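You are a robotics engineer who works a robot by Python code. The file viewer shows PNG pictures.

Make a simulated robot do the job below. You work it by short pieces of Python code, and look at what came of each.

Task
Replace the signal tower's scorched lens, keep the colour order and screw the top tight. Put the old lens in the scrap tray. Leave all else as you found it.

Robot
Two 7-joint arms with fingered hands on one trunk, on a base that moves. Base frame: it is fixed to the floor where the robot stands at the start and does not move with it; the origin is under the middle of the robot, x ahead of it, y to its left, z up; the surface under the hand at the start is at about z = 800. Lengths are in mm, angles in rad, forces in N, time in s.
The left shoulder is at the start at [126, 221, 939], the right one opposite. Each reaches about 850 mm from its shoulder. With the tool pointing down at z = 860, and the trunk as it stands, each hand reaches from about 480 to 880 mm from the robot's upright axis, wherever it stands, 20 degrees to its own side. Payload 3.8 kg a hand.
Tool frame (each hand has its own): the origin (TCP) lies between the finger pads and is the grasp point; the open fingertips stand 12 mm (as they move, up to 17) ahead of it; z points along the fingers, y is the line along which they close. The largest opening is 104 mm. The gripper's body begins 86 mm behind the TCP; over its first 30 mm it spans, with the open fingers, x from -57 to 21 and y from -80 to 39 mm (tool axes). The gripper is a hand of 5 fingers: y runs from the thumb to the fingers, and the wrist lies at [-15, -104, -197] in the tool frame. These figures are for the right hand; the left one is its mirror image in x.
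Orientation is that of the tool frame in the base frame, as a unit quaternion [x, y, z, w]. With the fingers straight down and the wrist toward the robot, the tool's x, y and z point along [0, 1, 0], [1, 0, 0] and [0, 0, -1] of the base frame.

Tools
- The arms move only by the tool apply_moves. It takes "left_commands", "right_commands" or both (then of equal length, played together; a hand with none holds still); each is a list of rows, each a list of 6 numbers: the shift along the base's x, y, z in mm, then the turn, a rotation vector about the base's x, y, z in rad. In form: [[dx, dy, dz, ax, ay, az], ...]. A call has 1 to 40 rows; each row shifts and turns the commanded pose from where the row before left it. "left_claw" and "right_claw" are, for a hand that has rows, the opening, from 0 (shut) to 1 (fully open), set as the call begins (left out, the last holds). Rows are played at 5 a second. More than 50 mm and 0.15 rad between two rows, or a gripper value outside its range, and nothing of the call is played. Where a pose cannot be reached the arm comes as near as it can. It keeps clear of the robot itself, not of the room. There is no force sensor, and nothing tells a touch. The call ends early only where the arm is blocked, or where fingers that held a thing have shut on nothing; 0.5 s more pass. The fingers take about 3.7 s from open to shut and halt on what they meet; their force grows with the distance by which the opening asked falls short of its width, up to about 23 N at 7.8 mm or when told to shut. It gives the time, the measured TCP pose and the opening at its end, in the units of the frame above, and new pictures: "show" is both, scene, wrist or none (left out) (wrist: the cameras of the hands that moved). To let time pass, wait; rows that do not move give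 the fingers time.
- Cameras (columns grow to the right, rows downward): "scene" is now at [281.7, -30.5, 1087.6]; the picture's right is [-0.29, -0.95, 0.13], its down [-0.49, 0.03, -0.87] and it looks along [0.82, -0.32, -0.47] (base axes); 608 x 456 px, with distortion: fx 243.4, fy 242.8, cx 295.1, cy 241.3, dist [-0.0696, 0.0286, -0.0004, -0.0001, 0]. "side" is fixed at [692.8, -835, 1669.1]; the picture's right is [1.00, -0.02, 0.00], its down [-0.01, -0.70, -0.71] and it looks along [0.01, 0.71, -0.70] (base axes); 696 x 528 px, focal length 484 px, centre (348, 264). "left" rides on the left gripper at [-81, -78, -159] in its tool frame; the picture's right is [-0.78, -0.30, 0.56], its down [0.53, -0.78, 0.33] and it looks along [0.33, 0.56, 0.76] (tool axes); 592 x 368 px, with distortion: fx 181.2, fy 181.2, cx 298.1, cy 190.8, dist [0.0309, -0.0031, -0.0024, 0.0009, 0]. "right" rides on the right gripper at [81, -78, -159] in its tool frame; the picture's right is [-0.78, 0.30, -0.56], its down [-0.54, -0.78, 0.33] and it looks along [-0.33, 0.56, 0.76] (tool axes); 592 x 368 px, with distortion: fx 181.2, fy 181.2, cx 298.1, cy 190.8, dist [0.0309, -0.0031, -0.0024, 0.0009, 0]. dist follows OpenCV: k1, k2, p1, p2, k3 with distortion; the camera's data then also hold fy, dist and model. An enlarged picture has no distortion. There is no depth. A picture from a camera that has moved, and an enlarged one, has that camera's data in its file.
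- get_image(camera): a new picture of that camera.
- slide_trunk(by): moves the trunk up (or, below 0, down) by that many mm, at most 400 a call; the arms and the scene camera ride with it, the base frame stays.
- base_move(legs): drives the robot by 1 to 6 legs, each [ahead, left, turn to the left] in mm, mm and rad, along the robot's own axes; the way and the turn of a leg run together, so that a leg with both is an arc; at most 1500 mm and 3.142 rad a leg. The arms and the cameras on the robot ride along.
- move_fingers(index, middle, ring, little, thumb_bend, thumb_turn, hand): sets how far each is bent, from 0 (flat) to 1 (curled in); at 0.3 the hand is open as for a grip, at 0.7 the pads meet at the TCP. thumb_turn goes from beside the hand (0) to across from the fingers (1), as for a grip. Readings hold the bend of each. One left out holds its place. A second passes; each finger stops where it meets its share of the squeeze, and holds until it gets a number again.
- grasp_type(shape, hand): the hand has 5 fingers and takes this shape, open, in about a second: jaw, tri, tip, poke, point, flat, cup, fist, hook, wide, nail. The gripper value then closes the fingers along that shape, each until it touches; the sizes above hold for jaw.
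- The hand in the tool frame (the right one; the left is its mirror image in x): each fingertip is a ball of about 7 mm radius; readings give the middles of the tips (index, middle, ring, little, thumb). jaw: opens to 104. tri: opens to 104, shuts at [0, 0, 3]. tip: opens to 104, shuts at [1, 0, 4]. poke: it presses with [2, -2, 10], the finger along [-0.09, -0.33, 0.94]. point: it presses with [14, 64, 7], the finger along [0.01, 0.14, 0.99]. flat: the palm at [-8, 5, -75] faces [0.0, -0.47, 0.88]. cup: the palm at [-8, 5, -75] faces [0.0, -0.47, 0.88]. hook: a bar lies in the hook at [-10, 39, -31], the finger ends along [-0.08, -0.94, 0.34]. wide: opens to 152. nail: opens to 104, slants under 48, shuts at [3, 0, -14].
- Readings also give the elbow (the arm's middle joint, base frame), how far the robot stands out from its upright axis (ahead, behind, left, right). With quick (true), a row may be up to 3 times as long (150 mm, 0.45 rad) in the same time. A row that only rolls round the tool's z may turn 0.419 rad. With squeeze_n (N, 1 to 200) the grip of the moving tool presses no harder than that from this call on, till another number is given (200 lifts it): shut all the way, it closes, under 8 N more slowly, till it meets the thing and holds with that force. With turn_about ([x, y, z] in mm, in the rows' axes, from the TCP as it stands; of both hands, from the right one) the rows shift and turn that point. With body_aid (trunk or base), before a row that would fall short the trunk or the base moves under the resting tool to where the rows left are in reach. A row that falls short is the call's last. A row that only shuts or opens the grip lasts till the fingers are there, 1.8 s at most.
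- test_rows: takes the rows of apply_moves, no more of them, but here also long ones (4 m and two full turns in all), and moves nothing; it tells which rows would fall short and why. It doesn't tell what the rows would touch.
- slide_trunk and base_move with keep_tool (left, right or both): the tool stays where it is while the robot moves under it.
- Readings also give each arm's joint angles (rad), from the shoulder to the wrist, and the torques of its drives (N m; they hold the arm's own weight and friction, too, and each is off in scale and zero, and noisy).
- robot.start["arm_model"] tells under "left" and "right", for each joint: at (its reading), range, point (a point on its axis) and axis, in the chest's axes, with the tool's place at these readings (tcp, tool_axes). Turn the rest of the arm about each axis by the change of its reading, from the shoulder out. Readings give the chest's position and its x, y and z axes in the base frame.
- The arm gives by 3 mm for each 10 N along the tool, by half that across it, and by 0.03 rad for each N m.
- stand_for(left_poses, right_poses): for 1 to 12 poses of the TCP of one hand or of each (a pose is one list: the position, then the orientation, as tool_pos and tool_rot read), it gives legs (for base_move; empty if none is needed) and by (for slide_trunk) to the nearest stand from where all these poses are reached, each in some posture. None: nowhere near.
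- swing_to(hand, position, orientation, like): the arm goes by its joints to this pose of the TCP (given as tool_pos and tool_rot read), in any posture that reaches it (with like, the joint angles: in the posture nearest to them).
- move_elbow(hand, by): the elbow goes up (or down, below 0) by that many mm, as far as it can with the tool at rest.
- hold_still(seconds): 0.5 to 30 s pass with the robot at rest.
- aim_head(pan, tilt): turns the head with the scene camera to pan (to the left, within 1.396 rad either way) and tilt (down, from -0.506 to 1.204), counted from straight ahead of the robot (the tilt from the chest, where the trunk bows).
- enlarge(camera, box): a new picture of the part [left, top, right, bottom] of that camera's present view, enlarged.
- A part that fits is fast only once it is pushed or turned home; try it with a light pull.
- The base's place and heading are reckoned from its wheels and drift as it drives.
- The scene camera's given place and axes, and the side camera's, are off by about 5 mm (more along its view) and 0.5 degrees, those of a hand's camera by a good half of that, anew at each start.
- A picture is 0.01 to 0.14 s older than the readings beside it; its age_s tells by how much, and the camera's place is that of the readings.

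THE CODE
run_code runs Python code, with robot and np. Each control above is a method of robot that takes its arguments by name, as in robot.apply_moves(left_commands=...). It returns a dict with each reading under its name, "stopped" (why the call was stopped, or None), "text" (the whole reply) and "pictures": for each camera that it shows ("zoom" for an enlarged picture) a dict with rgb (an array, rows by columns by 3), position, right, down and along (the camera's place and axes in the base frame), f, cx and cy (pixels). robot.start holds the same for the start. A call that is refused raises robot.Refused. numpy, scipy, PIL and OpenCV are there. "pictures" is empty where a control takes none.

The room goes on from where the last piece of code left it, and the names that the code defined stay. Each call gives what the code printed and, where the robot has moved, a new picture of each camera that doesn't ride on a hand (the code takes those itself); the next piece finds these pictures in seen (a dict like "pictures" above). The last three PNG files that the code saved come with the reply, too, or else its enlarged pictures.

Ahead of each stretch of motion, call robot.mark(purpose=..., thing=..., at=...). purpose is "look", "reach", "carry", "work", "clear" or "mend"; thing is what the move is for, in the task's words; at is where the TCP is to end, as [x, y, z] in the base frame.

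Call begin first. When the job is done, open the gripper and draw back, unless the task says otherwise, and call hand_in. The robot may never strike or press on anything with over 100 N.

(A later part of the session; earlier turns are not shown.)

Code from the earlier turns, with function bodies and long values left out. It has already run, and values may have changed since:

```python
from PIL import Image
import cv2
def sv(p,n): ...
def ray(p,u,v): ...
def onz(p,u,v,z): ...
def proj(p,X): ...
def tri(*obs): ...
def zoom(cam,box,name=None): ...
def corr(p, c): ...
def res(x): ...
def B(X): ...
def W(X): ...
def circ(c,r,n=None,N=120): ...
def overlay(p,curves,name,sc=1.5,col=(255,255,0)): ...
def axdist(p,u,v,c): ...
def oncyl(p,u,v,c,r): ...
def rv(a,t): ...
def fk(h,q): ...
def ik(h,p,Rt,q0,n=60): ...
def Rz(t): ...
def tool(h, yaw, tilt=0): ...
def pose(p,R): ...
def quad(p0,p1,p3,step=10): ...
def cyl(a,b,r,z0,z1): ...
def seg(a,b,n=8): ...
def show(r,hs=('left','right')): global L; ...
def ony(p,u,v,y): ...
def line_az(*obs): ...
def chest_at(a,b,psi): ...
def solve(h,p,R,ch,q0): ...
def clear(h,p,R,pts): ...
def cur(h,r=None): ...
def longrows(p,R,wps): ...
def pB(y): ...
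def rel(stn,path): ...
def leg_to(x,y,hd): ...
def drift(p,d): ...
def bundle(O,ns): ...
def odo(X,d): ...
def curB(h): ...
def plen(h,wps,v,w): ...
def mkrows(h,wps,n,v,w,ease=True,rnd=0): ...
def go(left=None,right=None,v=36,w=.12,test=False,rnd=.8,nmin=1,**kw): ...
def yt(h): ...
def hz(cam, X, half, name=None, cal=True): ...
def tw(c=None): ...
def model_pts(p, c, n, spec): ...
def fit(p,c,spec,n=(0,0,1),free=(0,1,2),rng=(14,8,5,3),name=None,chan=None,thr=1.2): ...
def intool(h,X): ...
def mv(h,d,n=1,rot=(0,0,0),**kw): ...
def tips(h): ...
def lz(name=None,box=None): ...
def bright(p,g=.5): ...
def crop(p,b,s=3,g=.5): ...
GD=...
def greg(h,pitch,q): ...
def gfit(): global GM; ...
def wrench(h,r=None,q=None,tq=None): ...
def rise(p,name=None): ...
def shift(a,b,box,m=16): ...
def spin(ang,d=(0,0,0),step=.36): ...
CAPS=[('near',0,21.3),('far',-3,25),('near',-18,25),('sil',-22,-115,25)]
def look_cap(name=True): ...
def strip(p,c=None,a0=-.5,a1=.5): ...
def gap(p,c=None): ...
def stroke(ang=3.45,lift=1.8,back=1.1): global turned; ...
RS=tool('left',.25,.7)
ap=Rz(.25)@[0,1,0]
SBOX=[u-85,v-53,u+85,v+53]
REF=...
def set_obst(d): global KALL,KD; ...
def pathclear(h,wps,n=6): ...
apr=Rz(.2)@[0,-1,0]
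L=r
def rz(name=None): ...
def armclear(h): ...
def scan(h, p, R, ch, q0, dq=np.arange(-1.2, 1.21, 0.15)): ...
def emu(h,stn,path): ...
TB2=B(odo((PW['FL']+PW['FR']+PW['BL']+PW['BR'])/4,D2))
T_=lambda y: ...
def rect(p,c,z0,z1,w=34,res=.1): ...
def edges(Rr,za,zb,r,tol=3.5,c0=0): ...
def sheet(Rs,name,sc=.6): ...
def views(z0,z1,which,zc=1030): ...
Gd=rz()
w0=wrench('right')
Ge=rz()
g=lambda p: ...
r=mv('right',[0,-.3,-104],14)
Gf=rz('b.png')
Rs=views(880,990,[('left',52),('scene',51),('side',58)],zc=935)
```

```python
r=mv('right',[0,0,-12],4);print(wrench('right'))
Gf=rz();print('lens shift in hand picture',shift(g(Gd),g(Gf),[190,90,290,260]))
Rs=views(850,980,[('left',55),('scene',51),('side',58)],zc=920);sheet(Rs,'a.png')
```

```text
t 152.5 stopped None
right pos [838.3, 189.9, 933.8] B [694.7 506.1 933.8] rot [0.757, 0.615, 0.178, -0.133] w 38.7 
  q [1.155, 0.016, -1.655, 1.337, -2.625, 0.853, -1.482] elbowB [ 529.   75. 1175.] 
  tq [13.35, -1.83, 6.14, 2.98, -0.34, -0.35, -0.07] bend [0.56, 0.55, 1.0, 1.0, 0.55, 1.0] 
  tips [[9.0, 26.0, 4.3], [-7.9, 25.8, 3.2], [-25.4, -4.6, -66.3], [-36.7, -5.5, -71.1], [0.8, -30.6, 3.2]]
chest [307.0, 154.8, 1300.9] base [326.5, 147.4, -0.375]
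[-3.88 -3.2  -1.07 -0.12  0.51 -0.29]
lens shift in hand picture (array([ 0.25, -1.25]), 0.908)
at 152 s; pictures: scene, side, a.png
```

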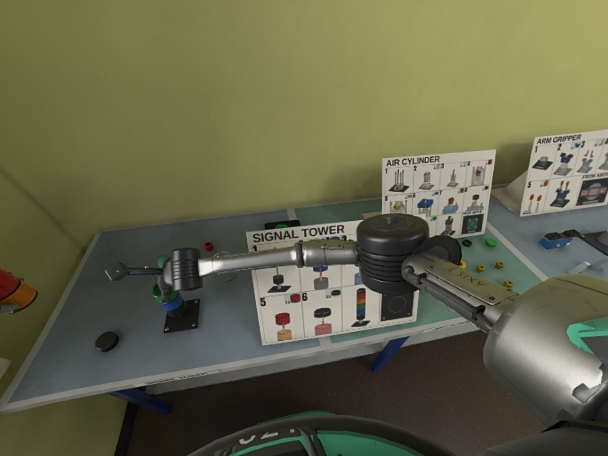

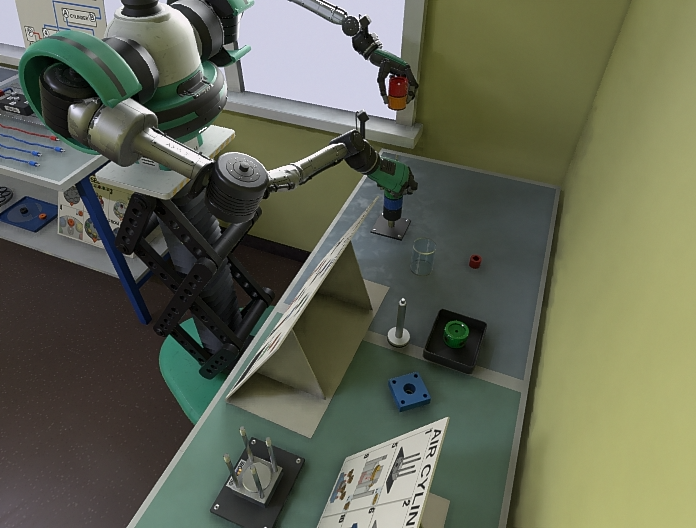

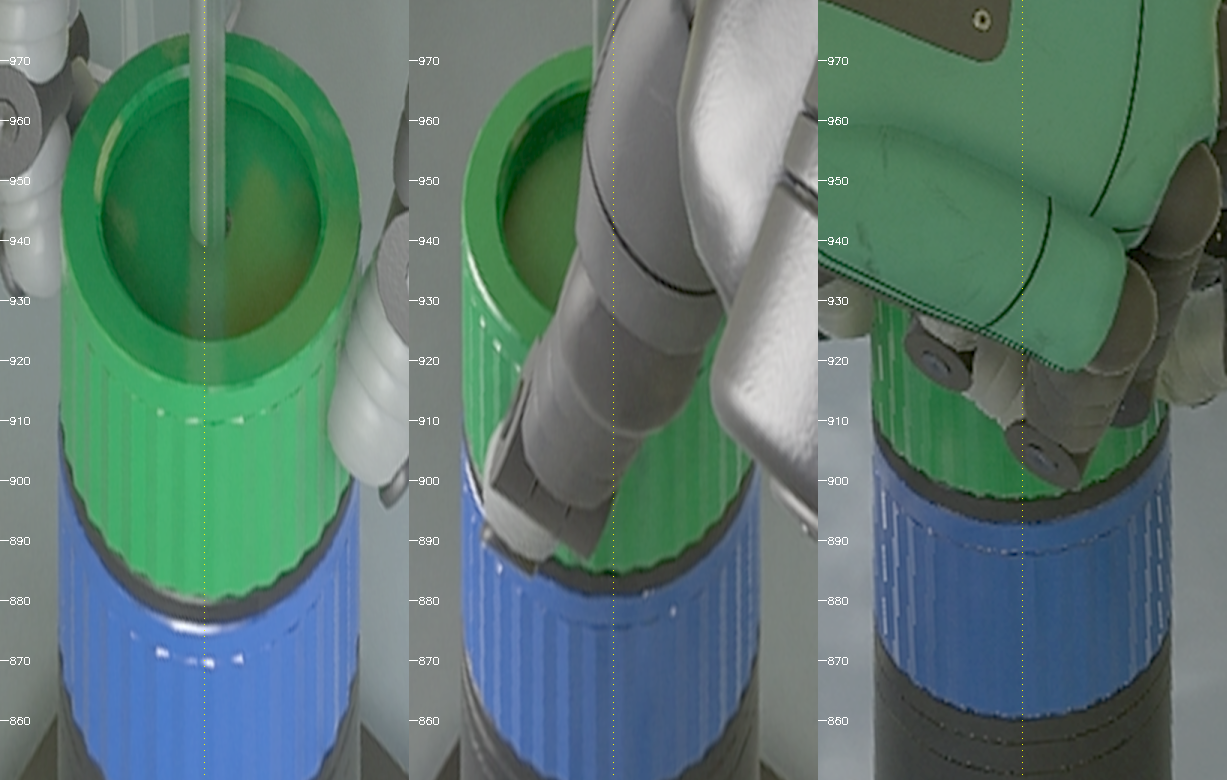

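```python
p,R=curB('right');RP=np.array([610,200,1110.])
wr=[(p+apr*40+[0,0,12],R),([680,430,1060],R),([635,340,1120],R),(RP,T_(.1))]
pathclear('right',wr)
robot.mark(purpose='clear',thing="new green lens",at=list(W(RP)))
r=mv('right',[0,0,0],1,right_claw=.74)
PL=np.array([691.1,506.3,1063])
robot.mark(purpose='carry',thing="orange and red lenses, back onto the rod",at=list(W([691.1,506.3,967])))
r=go(right=wr,left=[(PL+[0,0,14],RS),(PL,RS)],v=28,rnd=.3)
print(yt('left'),wrench('left'))
Rs=views(980,1140,[('right',70),('scene',51),('side',58)],zc=1055);sheet(Rs,'a.png')
H0=lz(box=SBOX);Hl=hz('left',TB2+[0,0,900],60);Image.fromarray(np.vstack([H0['rgb'],Hl['rgb']])).save('b.png')
print('stack shift vs reference',shift(g(REF['left']),g(H0),[210,55,430,240]))
```

```text
[703. 467. 946.] True (68, 'board', 16) [ 1.2  0.2 -1.6  1.5 -2.6  0.9 -1.5] [ 536.   37. 1182.]
[ 680  430 1060] True (68, 'board', 14) [ 1.3  0.3 -1.5  1.8 -2.4  1.1 -1.5] [ 547.  -14. 1233.]
[ 635  340 1120] True (63, 'board', 9) [ 1.4  0.7 -1.5  2.2 -2.3  1.2 -1.5] [ 518. -105. 1262.]
[ 610.  200. 1110.] True (58, 'board', 1) [ 1.3  1.3 -1.4  2.5 -2.2  0.9 -1.6] [ 390. -222. 1276.]
t 154.2 stopped None
right pos [838.0, 191.6, 934.0] B [693.8 507.6 934. ] rot [0.757, 0.615, 0.178, -0.132] w 77.2 
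  q [1.154, 0.016, -1.656, 1.335, -2.63, 0.853, -1.48] elbowB [ 527.   80. 1172.] 
  tq [14.11, -2.61, 7.34, 2.9, -0.63, -0.63, 0.09] bend [0.4, 0.4, 0.95, 0.96, 0.4, 0.99] 
  tips [[9.5, 44.9, 3.9], [-9.4, 45.8, 3.6], [-24.6, -5.7, -56.5], [-36.6, -8.0, -61.6], [0.2, -46.8, 3.3]]
chest [307.2, 154.8, 1300.9] base [326.5, 147.5, -0.375]
t 158.3 stopped None
left pos [836.5, 190.5, 1064.0] B [ 692.8  506.  1064. ] rot [0.714, 0.611, -0.26, 0.223] w 37.7 
  q [1.211, 1.534, -1.482, 2.171, 1.077, -0.452, 1.339] elbowB [ 285.  780. 1286.] 
  tq [8.2, 4.2, 8.06, 1.27, -0.2, 1.09, -0.01] bend [0.55, 0.55, 1.0, 1.0, 0.55, 1.0] 
  tips [[-9.3, 27.6, 4.4], [9.1, 27.9, 3.4], [25.9, -3.6, -64.9], [37.4, -6.9, -70.9], [0.0, -29.0, 3.7]]
right pos [638.0, -59.0, 1105.0] B [ 609.3  198.3 1105. ] rot [0.782, 0.573, 0.197, -0.146] w 77.3 
  q [1.304, 1.262, -1.384, 2.499, -2.203, 0.955, -1.651] elbowB [ 389. -225. 1273.] 
  tq [8.62, 1.66, 6.47, 0.9, -0.47, -0.67, 0.05] bend [0.4, 0.4, 0.95, 0.96, 0.4, 0.99] 
  tips [[9.5, 44.9, 3.9], [-9.4, 45.8, 3.6], [-25.0, -6.2, -54.9], [-35.9, -8.3, -61.3], [0.2, -46.8, 3.3]]
chest [307.3, 154.7, 1300.8] base [326.5, 147.5, -0.375]
(array([ 692.8,  506. , 1064. ]), np.float64(0.252), array([-0.001, -0.699,  0.   ])) [ 0.66 -1.91 -2.46 -0.13 -0.17  0.13]
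stack shift vs reference (array([ 5., -1.]), 0.913)
at 158 s; pictures: scene, side, a.png, b.png
```

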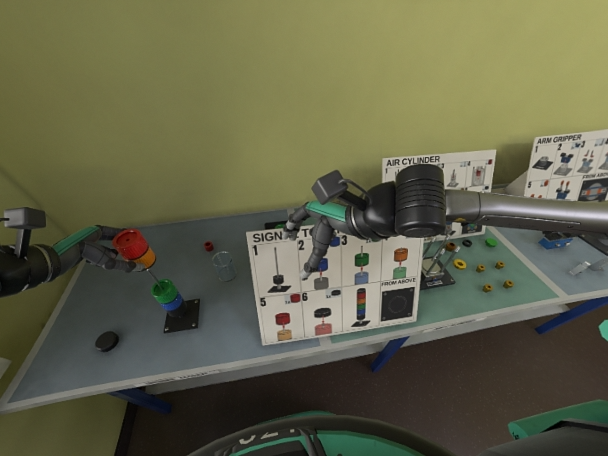

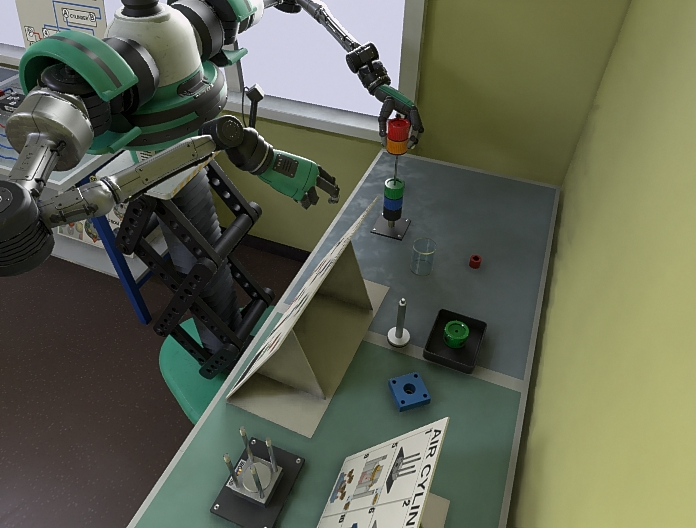

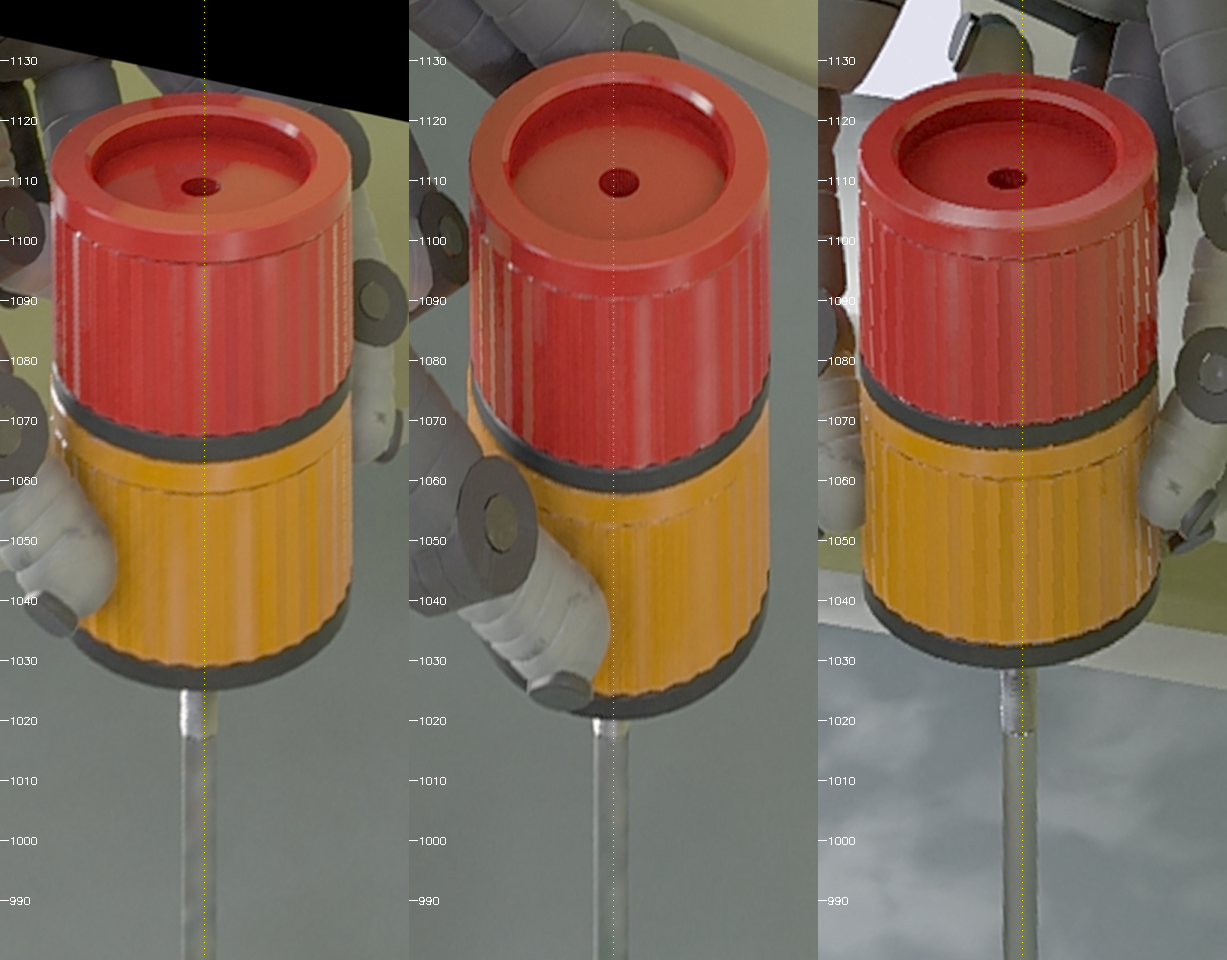

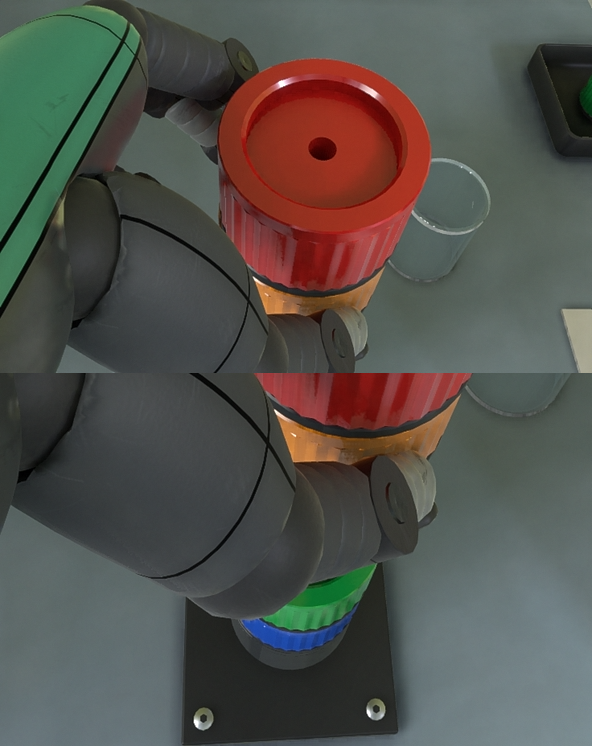

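```python
GD.append(('left',.021,L['left_joint angles'],L['left_joint torques']));gfit()
r=mv('left',[.9,2.45,-5],2,rot=[-.004,.011,0]);print(wrench('left'))
Rs=views(995,1135,[('right',70),('scene',51),('side',58)],zc=1055);sheet(Rs,'a.png');print([x['e'] for x in Rs])
```

```text
t 158.9 stopped None
left pos [837.8, 193.8, 1058.0] B [ 692.7  509.5 1058. ] rot [0.713, 0.612, -0.265, 0.219] w 37.7 
  q [1.203, 1.529, -1.487, 2.154, 1.101, -0.442, 1.314] elbowB [ 286.  775. 1285.] 
  tq [8.13, 3.49, 8.07, 1.15, -0.26, 1.18, 0.04] bend [0.55, 0.55, 1.0, 1.0, 0.55, 1.0] 
  tips [[-9.3, 27.6, 4.4], [9.1, 27.9, 3.4], [25.9, -3.6, -64.9], [37.4, -6.9, -70.9], [0.0, -29.0, 3.7]]
chest [307.3, 154.7, 1300.8] base [326.5, 147.5, -0.375]
[-0.15  0.43  0.41 -0.21 -0.09  0.05]
[array([ 0.895, -0.446,  0.   ]), array([ 0.588, -0.809,  0.   ]), array([0.964, 0.267, 0.   ])]
at 159 s; pictures: scene, side, a.png
```

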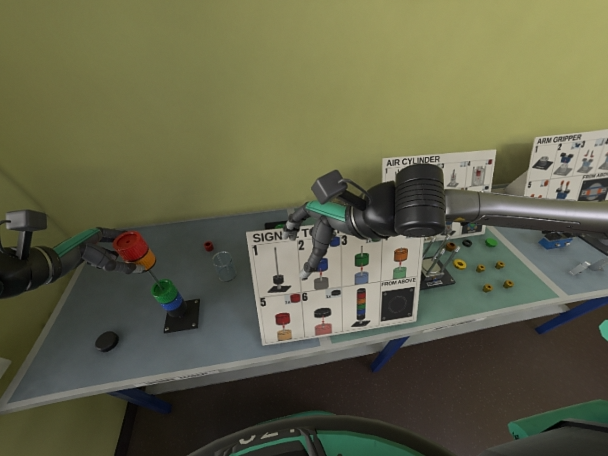

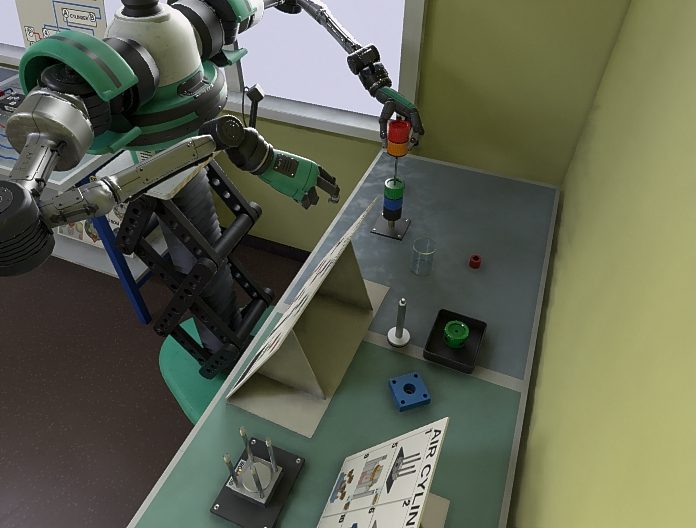

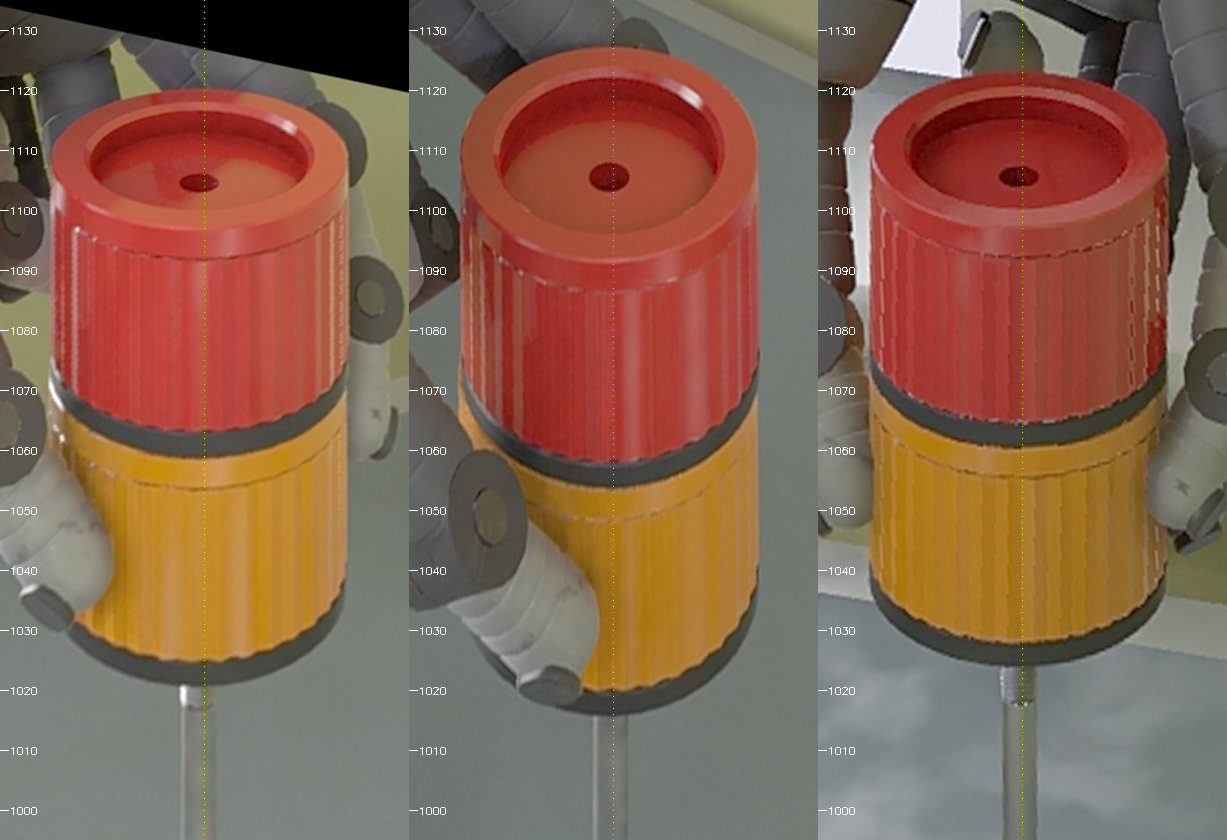

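```python
H1=lz(box=SBOX)
def chk():
    h=lz('b.png',box=SBOX);sft=shift(g(H1),g(h),[210,55,430,240]);print('shift',sft,wrench('left'));return np.abs(sft[0]).max()<6 and sft[1]>.6
r=robot.apply_moves(left_commands=[[0,0,-2,0,0,0]]*6);show(r,['left'])
if chk():
    r=robot.apply_moves(left_commands=[[0,0,-d,0,0,0] for d in (4,7,7,5,3,2,2,2,2,2)]);show(r,['left']);chk()
Rs=views(940,1090,[('right',60),('scene',51),('side',58)],zc=1010);sheet(Rs,'a.png')
```

```text
t 160.4 stopped None
left pos [838.3, 193.3, 1048.0] B [ 693.4  509.3 1048. ] rot [0.713, 0.612, -0.264, 0.22] w 37.7 
  q [1.182, 1.522, -1.499, 2.142, 1.065, -0.414, 1.333] elbowB [ 286.  777. 1283.] 
  tq [7.68, 4.63, 7.5, 0.91, -0.27, 0.86, -0.07] bend [0.55, 0.55, 1.0, 1.0, 0.55, 1.0] 
  tips [[-9.3, 27.6, 4.4], [9.1, 27.9, 3.4], [25.9, -3.6, -64.9], [37.4, -6.9, -70.9], [0.0, -29.0, 3.7]]
chest [306.8, 154.1, 1300.2] base [326.5, 147.4, -0.375]
shift (array([-3.75,  0.25]), 0.923) [ 1.88 -1.1  -1.23 -0.12 -0.19  0.16]
t 162.6 stopped None
left pos [837.7, 192.8, 1011.8] B [ 693.   508.6 1011.8] rot [0.712, 0.612, -0.264, 0.22] w 37.8 
  q [1.11, 1.478, -1.527, 2.096, 0.894, -0.347, 1.454] elbowB [ 295.  775. 1273.] 
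  tq [7.13, 4.28, 6.75, 2.25, -0.17, 0.77, -0.03] bend [0.54, 0.54, 1.0, 1.0, 0.55, 1.0] 
  tips [[-9.3, 27.6, 4.4], [9.1, 27.9, 3.4], [25.9, -3.6, -64.9], [37.4, -6.9, -70.9], [0.0, -29.0, 3.7]]
chest [307.1, 154.2, 1300.2] base [326.5, 147.5, -0.375]
shift (array([-0.5, -1. ]), 0.955) [ 0.91 -2.56  0.53 -0.23 -0.06  0.03]
at 163 s; pictures: scene, side, b.png, a.png
```

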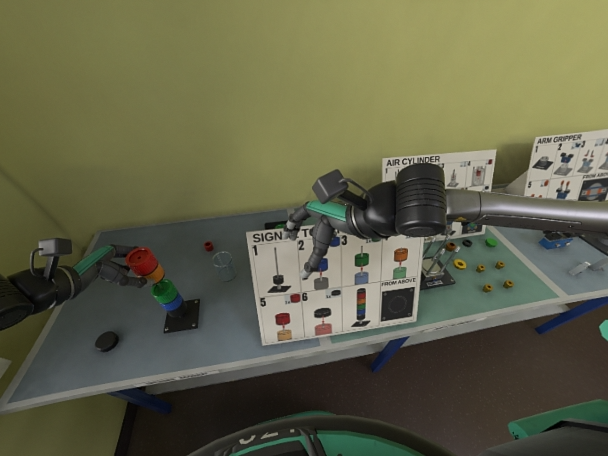

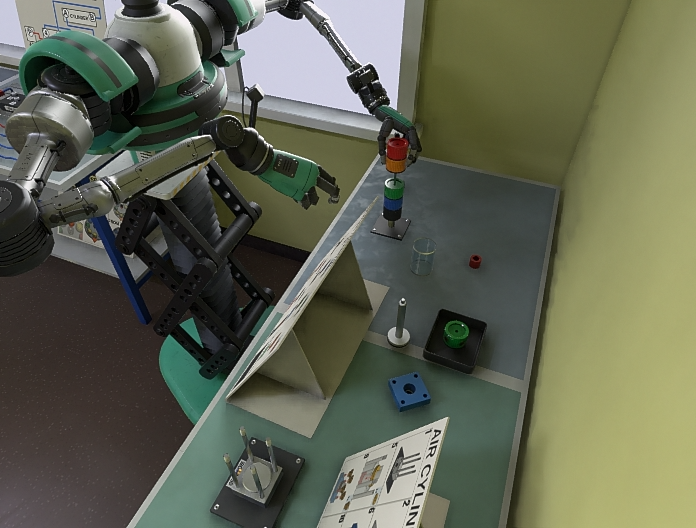

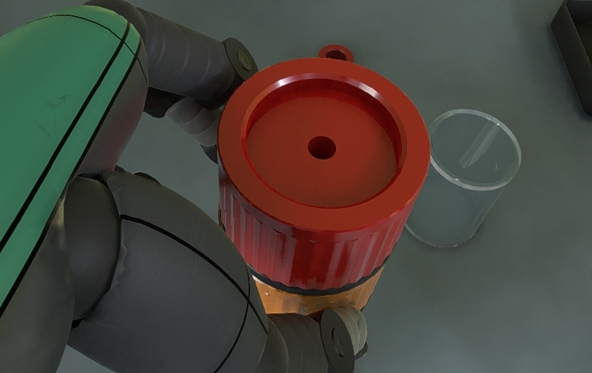

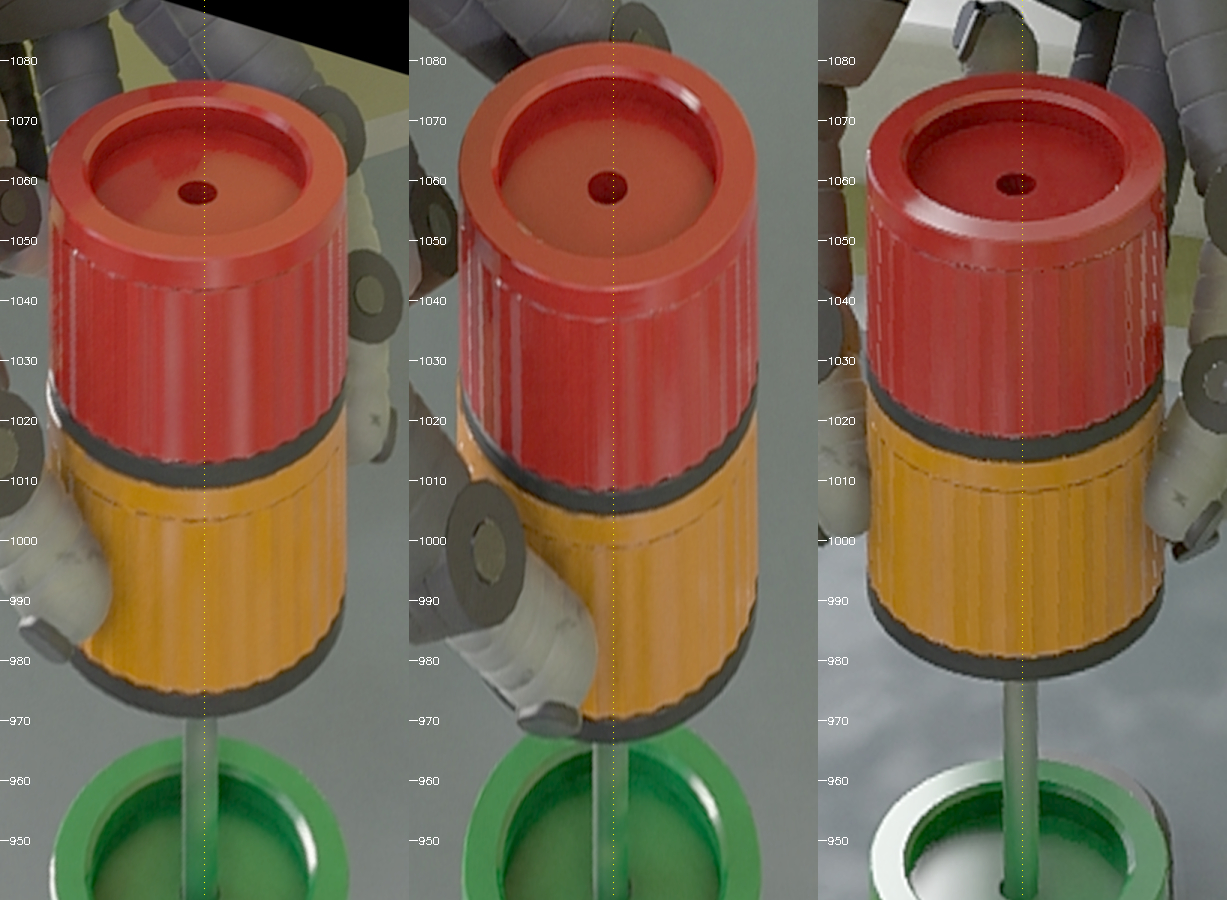

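```python
r=robot.apply_moves(left_commands=[[0,0,-d,0,0,0] for d in (5,9,9,9,6,4,2.5,2)]);show(r,['left']);chk()
Rs=views(900,1045,[('right',60),('scene',51),('side',58)],zc=975);sheet(Rs,'a.png')
zc=hz('scene',[647,692,810],51);c,n,q=fit(zc,W([647.5,692,818.5]),CAPS[:3],free=(0,1),name='c.png');print('cap',B(c),q)
```

```text
t 164.6 stopped None
left pos [836.8, 194.0, 967.3] B [691.7 509.3 967.3] rot [0.712, 0.611, -0.265, 0.222] w 37.9 
  q [0.995, 1.408, -1.524, 2.009, 0.674, -0.267, 1.614] elbowB [ 307.  769. 1257.] 
  tq [7.46, 5.64, 6.38, 1.2, -0.26, 0.25, -0.06] bend [0.54, 0.54, 1.0, 1.0, 0.55, 1.0] 
  tips [[-7.9, 26.8, 4.0], [9.1, 27.9, 3.4], [25.9, -3.6, -64.9], [37.4, -6.9, -70.9], [0.2, -30.5, 2.9]]
chest [306.9, 153.3, 1300.7] base [326.5, 147.5, -0.375]
shift (array([ 0.75, -0.25]), 0.699) [ 2.33 -0.02  1.3  -0.11  0.03 -0.05]
cap [647.584 692.592 818.5  ] (0.63, 77, 78)
at 165 s; pictures: scene, side, b.png, a.png, c.png
```

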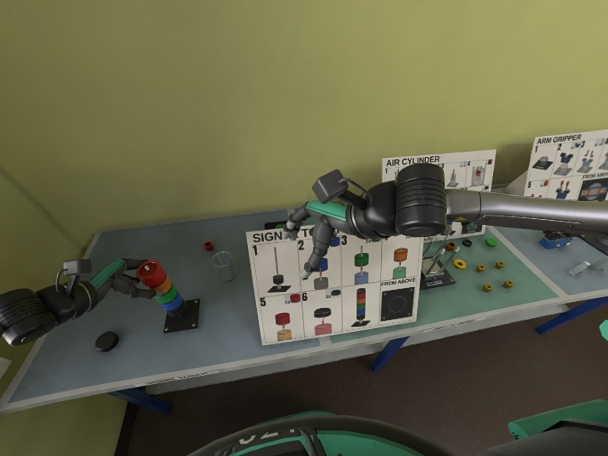

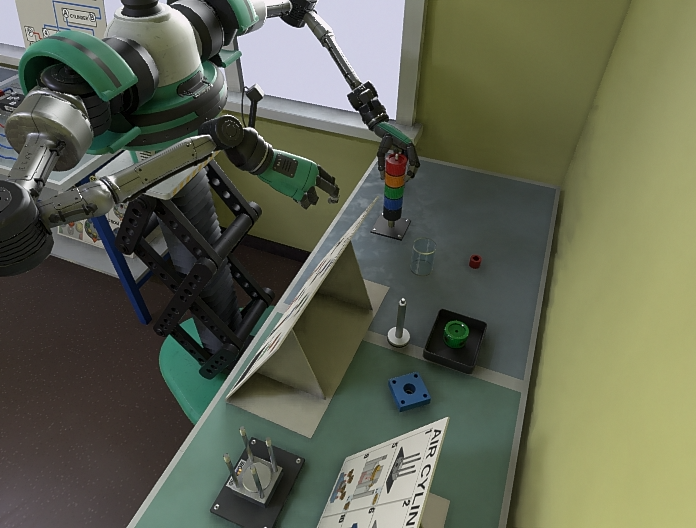

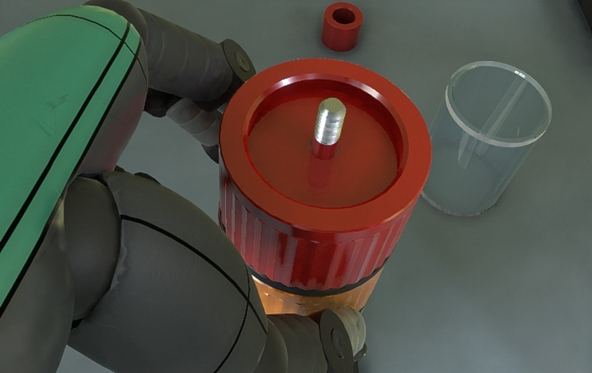

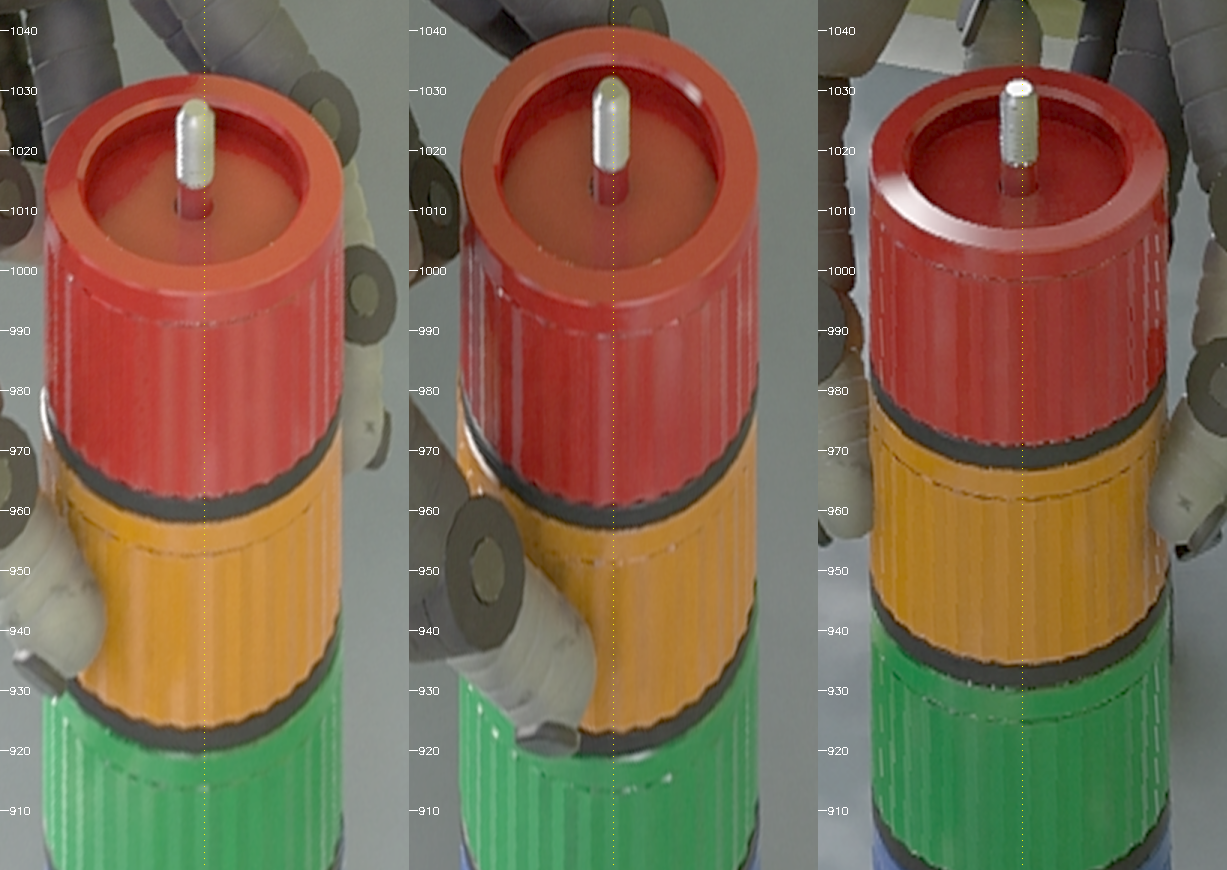

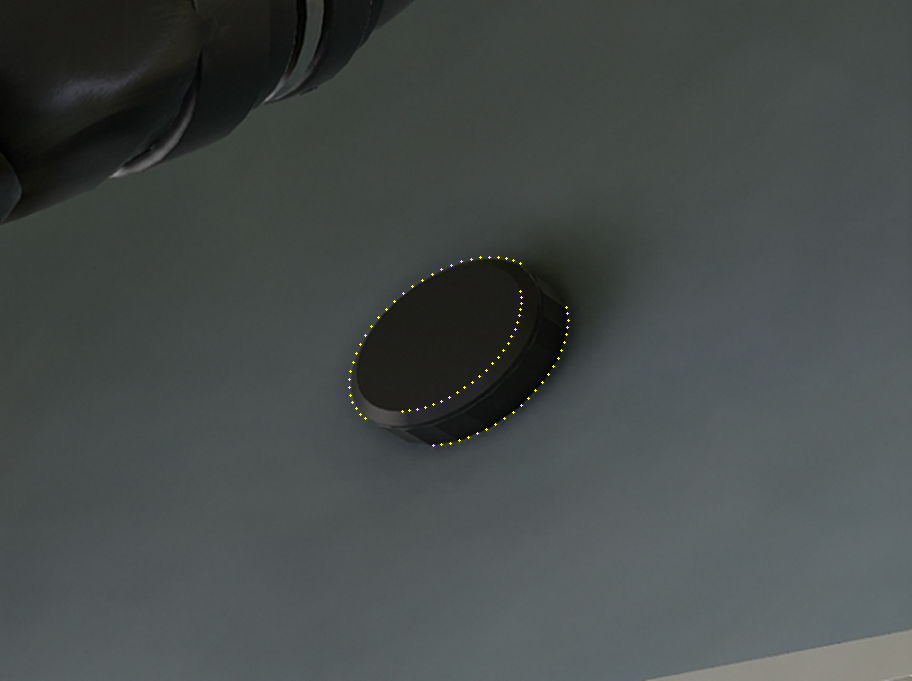

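```python
CP2=np.array([647,693.5,0]);RC=tool('left',.5)
robot.mark(purpose='clear',thing="orange and red lenses",at=list(cur('left')[0]+W(ap*90)))
r=mv('left',[0,0,0],1,left_claw=.72)
robot.mark(purpose='reach',thing="tower's top",at=list(W(CP2+[0,0,812])))
p,R=curB('left')
r=go(left=[(p+ap*70,R),(CP2+[0,0,890],RC),(CP2+[0,0,832],RC)],v=30,rnd=.6)
GD.append(('left',.021,L['left_joint angles'],L['left_joint torques']));gfit()
h=lz()
for fr in [(0,1),(0,1,2)]:
    c,n,q=fit(h,W(CP2+[0,0,817.5]),CAPS[:3],free=fr,rng=(20,10,5,3),name='a.png');print(intool('left',c),q,B(c))
print(yt('left'))
```

```text
t 166.3 stopped None
left pos [837.7, 192.7, 965.5] B [693.1 508.5 965.5] rot [0.712, 0.612, -0.265, 0.22] w 76.7 
  q [0.993, 1.407, -1.524, 2.007, 0.668, -0.269, 1.62] elbowB [ 310.  770. 1256.] 
  tq [8.86, 5.58, 7.47, 1.93, -0.21, 0.82, -0.04] bend [0.41, 0.41, 0.96, 0.97, 0.41, 0.99] 
  tips [[-8.8, 44.4, 4.9], [7.7, 44.1, 4.1], [24.7, -5.5, -55.6], [36.0, -9.5, -62.9], [0.0, -46.1, 3.3]]
chest [307.3, 153.4, 1300.7] base [326.5, 147.5, -0.375]
t 169.3 stopped None
left pos [867.8, 381.4, 830.7] B [646.  693.7 830.7] rot [0.674, 0.739, -0.001, -0.001] w 76.7 
  q [1.068, 1.332, -1.813, 1.787, 0.339, -0.745, 1.698] elbowB [ 321.  764. 1244.] 
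  tq [8.47, 5.9, 6.49, 1.25, -0.61, -0.11, 0.04] bend [0.41, 0.41, 0.95, 0.96, 0.41, 0.99] 
  tips [[-8.8, 44.4, 4.9], [7.7, 44.1, 4.1], [23.8, -7.4, -55.6], [37.4, -9.1, -61.8], [0.0, -46.1, 3.3]]
chest [307.3, 153.3, 1300.8] base [326.5, 147.5, -0.375]
[-0.969  0.729 13.198] (1.0, 75, 78) [647.1   693.159 817.5  ]
[-0.177  1.579 15.418] (0.37, 74, 78) [647.462 694.258 815.277]
(array([646. , 693.7, 830.7]), np.float64(0.499), array([0.003, 0.   , 0.   ]))
at 169 s; pictures: scene, side, a.png
```

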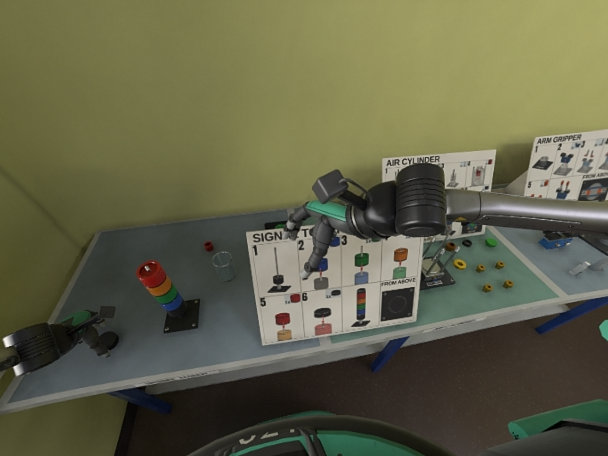

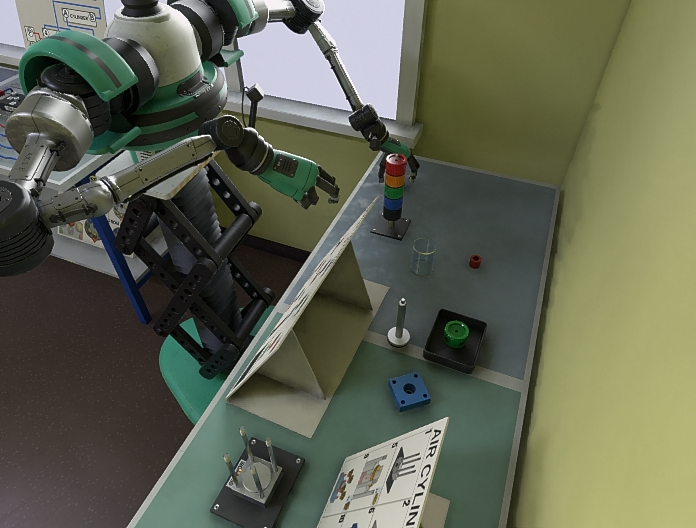

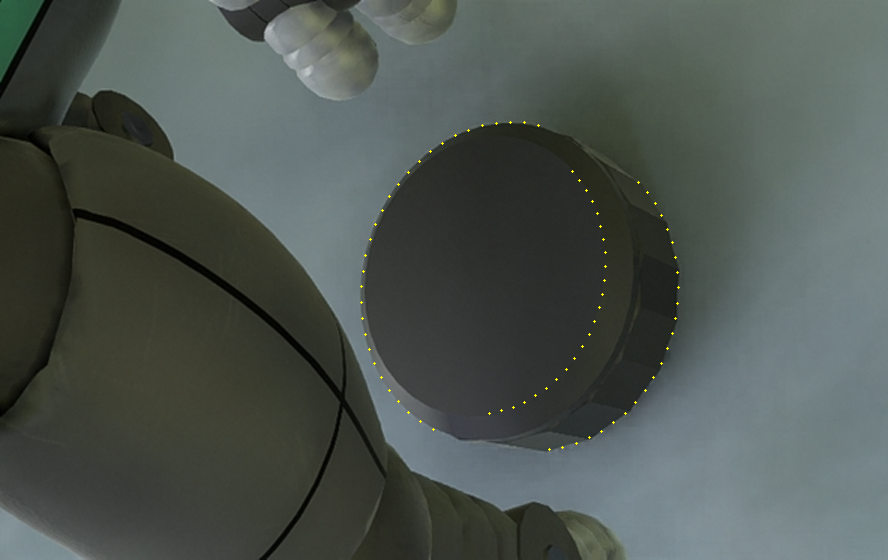

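```python
r=mv('left',[0,.3,-19],3);print(wrench('left'))
r=mv('left',[0,0,0],1,left_claw=0);print(wrench('left'))
h=lz('b.png');c,n,q=fit(h,cur('left')[0]+[0,0,5],CAPS[:3]);print(intool('left',c),q,B(c))
assert 33<L['left_grip_width']<45
AL2=np.array([693,506.5,0]);p,R=curB('left');R2=tool('left',2.0)
robot.mark(purpose='carry',thing="tower's top, onto the rod",at=list(W(AL2+[0,0,1036])))
r=go(left=[(p+[0,0,50],R),([652,660,1020],tool('left',.9)),(AL2+[0,0,1080],tool('left',1.9)),(AL2+[0,0,1052],R2)],rnd=.5)
print(yt('left'),wrench('left'))
C0=lz('c.png');c,n,q=fit(C0,cur('left')[0]+[0,0,5],CAPS[:3]);print(intool('left',c),q,B(c))
Rs=views(985,1085,[('right',50),('scene',51),('side',58)],zc=1035);sheet(Rs,'a.png')
print(robot.test_rows(left_commands=[[0,0,-17,0,0,0]]+[[0,0,0,0,0,-.2]]*23)['text'])
```

```text
t 170.4 stopped None
left pos [868.3, 381.7, 812.2] B [646.4 694.2 812.2] rot [0.673, 0.74, 0.0, -0.001] w 76.6 
  q [1.031, 1.293, -1.813, 1.733, 0.298, -0.721, 1.742] elbowB [ 332.  760. 1236.] 
  tq [8.22, 6.27, 6.15, 1.16, -0.56, -0.17, 0.05] bend [0.41, 0.41, 0.95, 0.96, 0.41, 0.99] 
  tips [[-8.8, 44.4, 4.9], [7.7, 44.1, 4.1], [23.8, -7.4, -55.6], [37.4, -9.1, -61.8], [0.0, -46.1, 3.3]]
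chest [307.2, 153.3, 1300.8] base [326.5, 147.5, -0.375]
[ 1.23 -1.72 -1.18 -0.27 -0.2   0.05]
t 173.1 stopped None
left pos [868.3, 381.7, 812.0] B [646.4 694.2 812. ] rot [0.673, 0.74, 0.0, -0.001] w 38.0 
  q [1.031, 1.293, -1.813, 1.733, 0.298, -0.721, 1.742] elbowB [ 332.  760. 1236.] 
  tq [8.98, 5.43, 6.17, 0.95, -0.48, -0.08, -0.01] bend [0.56, 0.56, 0.99, 1.0, 0.55, 1.0] 
  tips [[-9.1, 25.3, 3.8], [9.3, 26.1, 3.5], [25.4, -6.7, -60.9], [35.9, -7.8, -65.2], [0.7, -30.9, 2.7]]
chest [307.3, 153.4, 1300.8] base [326.5, 147.5, -0.375]
[-0.09  0.41  0.3   0.1   0.    0.03]
[ 0.307  0.684 -4.4  ] (0.52, 64, 78) [646.831 694.745 816.4  ]
t 177.2 stopped None
left pos [836.8, 191.0, 1051.1] B [ 692.9  506.6 1051.1] rot [-0.012, 1.0, 0.0, -0.002] w 37.4 
  q [1.756, 0.6, -1.93, 1.576, 1.559, -1.936, 2.894] elbowB [ 507.  635. 1329.] 
  tq [15.21, -0.45, 7.15, -1.21, -0.25, -0.83, 0.04] bend [0.56, 0.56, 1.0, 1.0, 0.55, 1.0] 
  tips [[-9.1, 25.3, 3.8], [9.3, 26.1, 3.5], [25.1, -4.2, -66.4], [36.8, -5.2, -71.1], [0.0, -30.3, 2.9]]
chest [307.4, 153.5, 1300.7] base [326.5, 147.5, -0.375]
(array([ 692.9,  506.6, 1051.1]), np.float64(2.002), array([-0.   ,  0.004, -0.   ])) [-0.51 -0.47 -0.22 -0.12  0.07 -0.07]
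[ 0.844 -0.715 -6.88 ] (0.44, 65, 78) [ 692.464  505.561 1057.983]
every row is in reach
left fingertips at the last pose, as now bent (base frame): [[810.0, 197.0, 1031.0], [812.0, 179.0, 1032.0], [844.0, 167.0, 1101.0], [846.0, 155.0, 1106.0], [866.0, 195.0, 1032.0]]
at 177 s; pictures: scene, side, b.png, c.png, a.png
```

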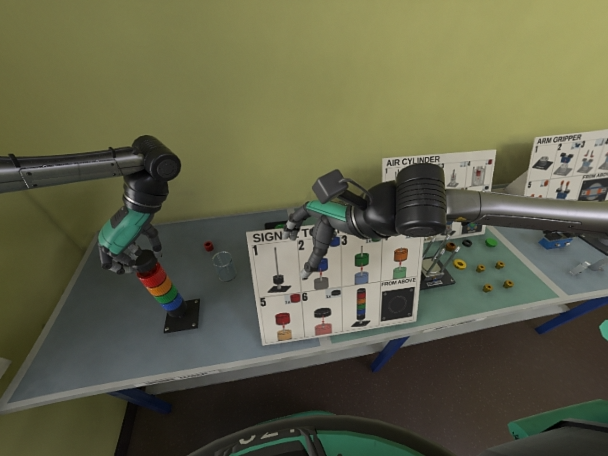

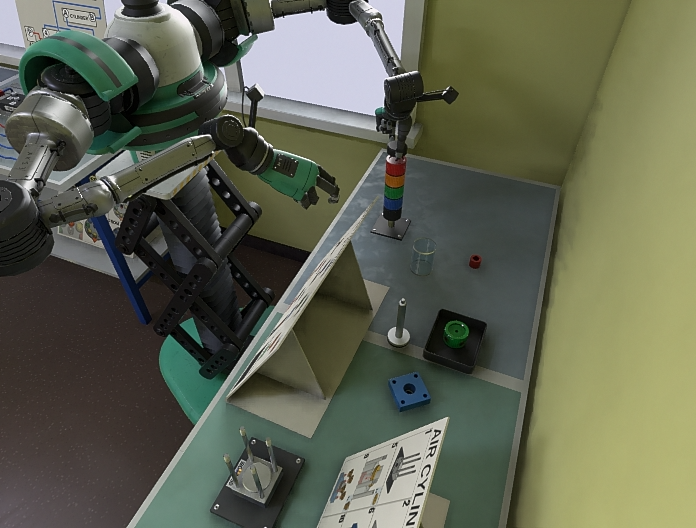

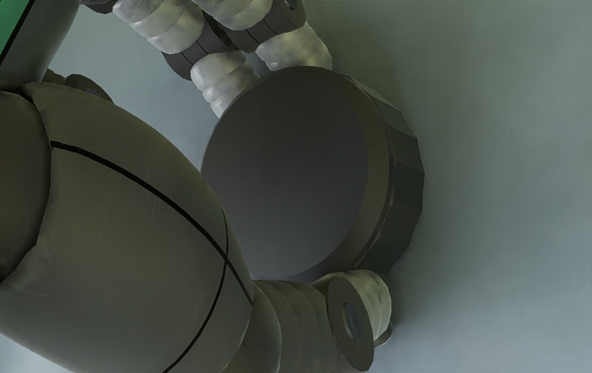

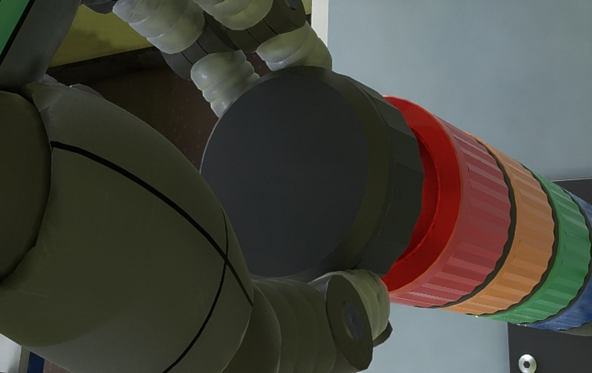

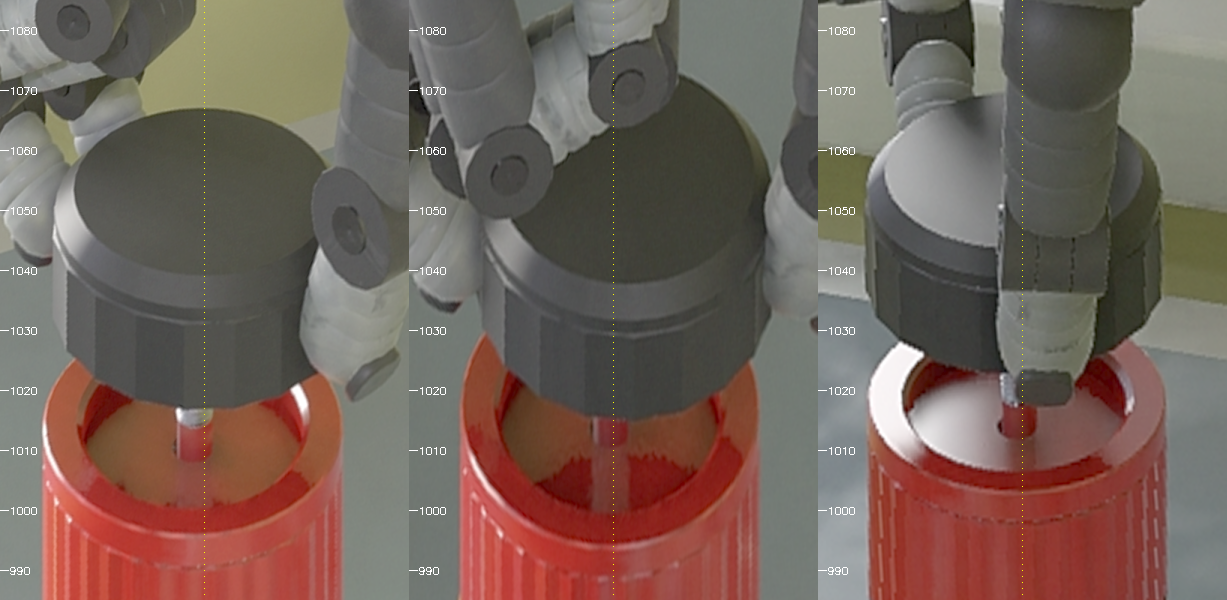

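```python
GD.append(('left',.021,L['left_joint angles'],L['left_joint torques']));gfit()
r=mv('left',[0,3.5,-5.5],2);print(wrench('left'))
Rs=views(985,1085,[('right',50),('scene',51),('side',58)],zc=1035);sheet(Rs,'a.png')
```

```text
t 178.0 stopped None
left pos [837.6, 193.7, 1047.2] B [ 692.6  509.3 1047.2] rot [-0.012, 1.0, 0.0, -0.002] w 36.5 
  q [1.798, 0.592, -2.004, 1.578, 1.592, -1.887, 2.889] elbowB [ 499.  634. 1342.] 
  tq [14.82, -0.72, 6.83, -1.26, -0.2, -0.69, -0.01] bend [0.55, 0.55, 1.0, 1.0, 0.55, 1.0] 
  tips [[-8.3, 26.3, 3.6], [8.2, 26.0, 3.6], [25.1, -4.2, -66.4], [36.8, -5.2, -71.1], [0.0, -30.3, 2.9]]
chest [306.2, 154.7, 1300.3] base [326.5, 147.5, -0.375]
[-0.25 -0.69  0.72 -0.11  0.04 -0.01]
at 178 s; pictures: scene, side, a.png
```

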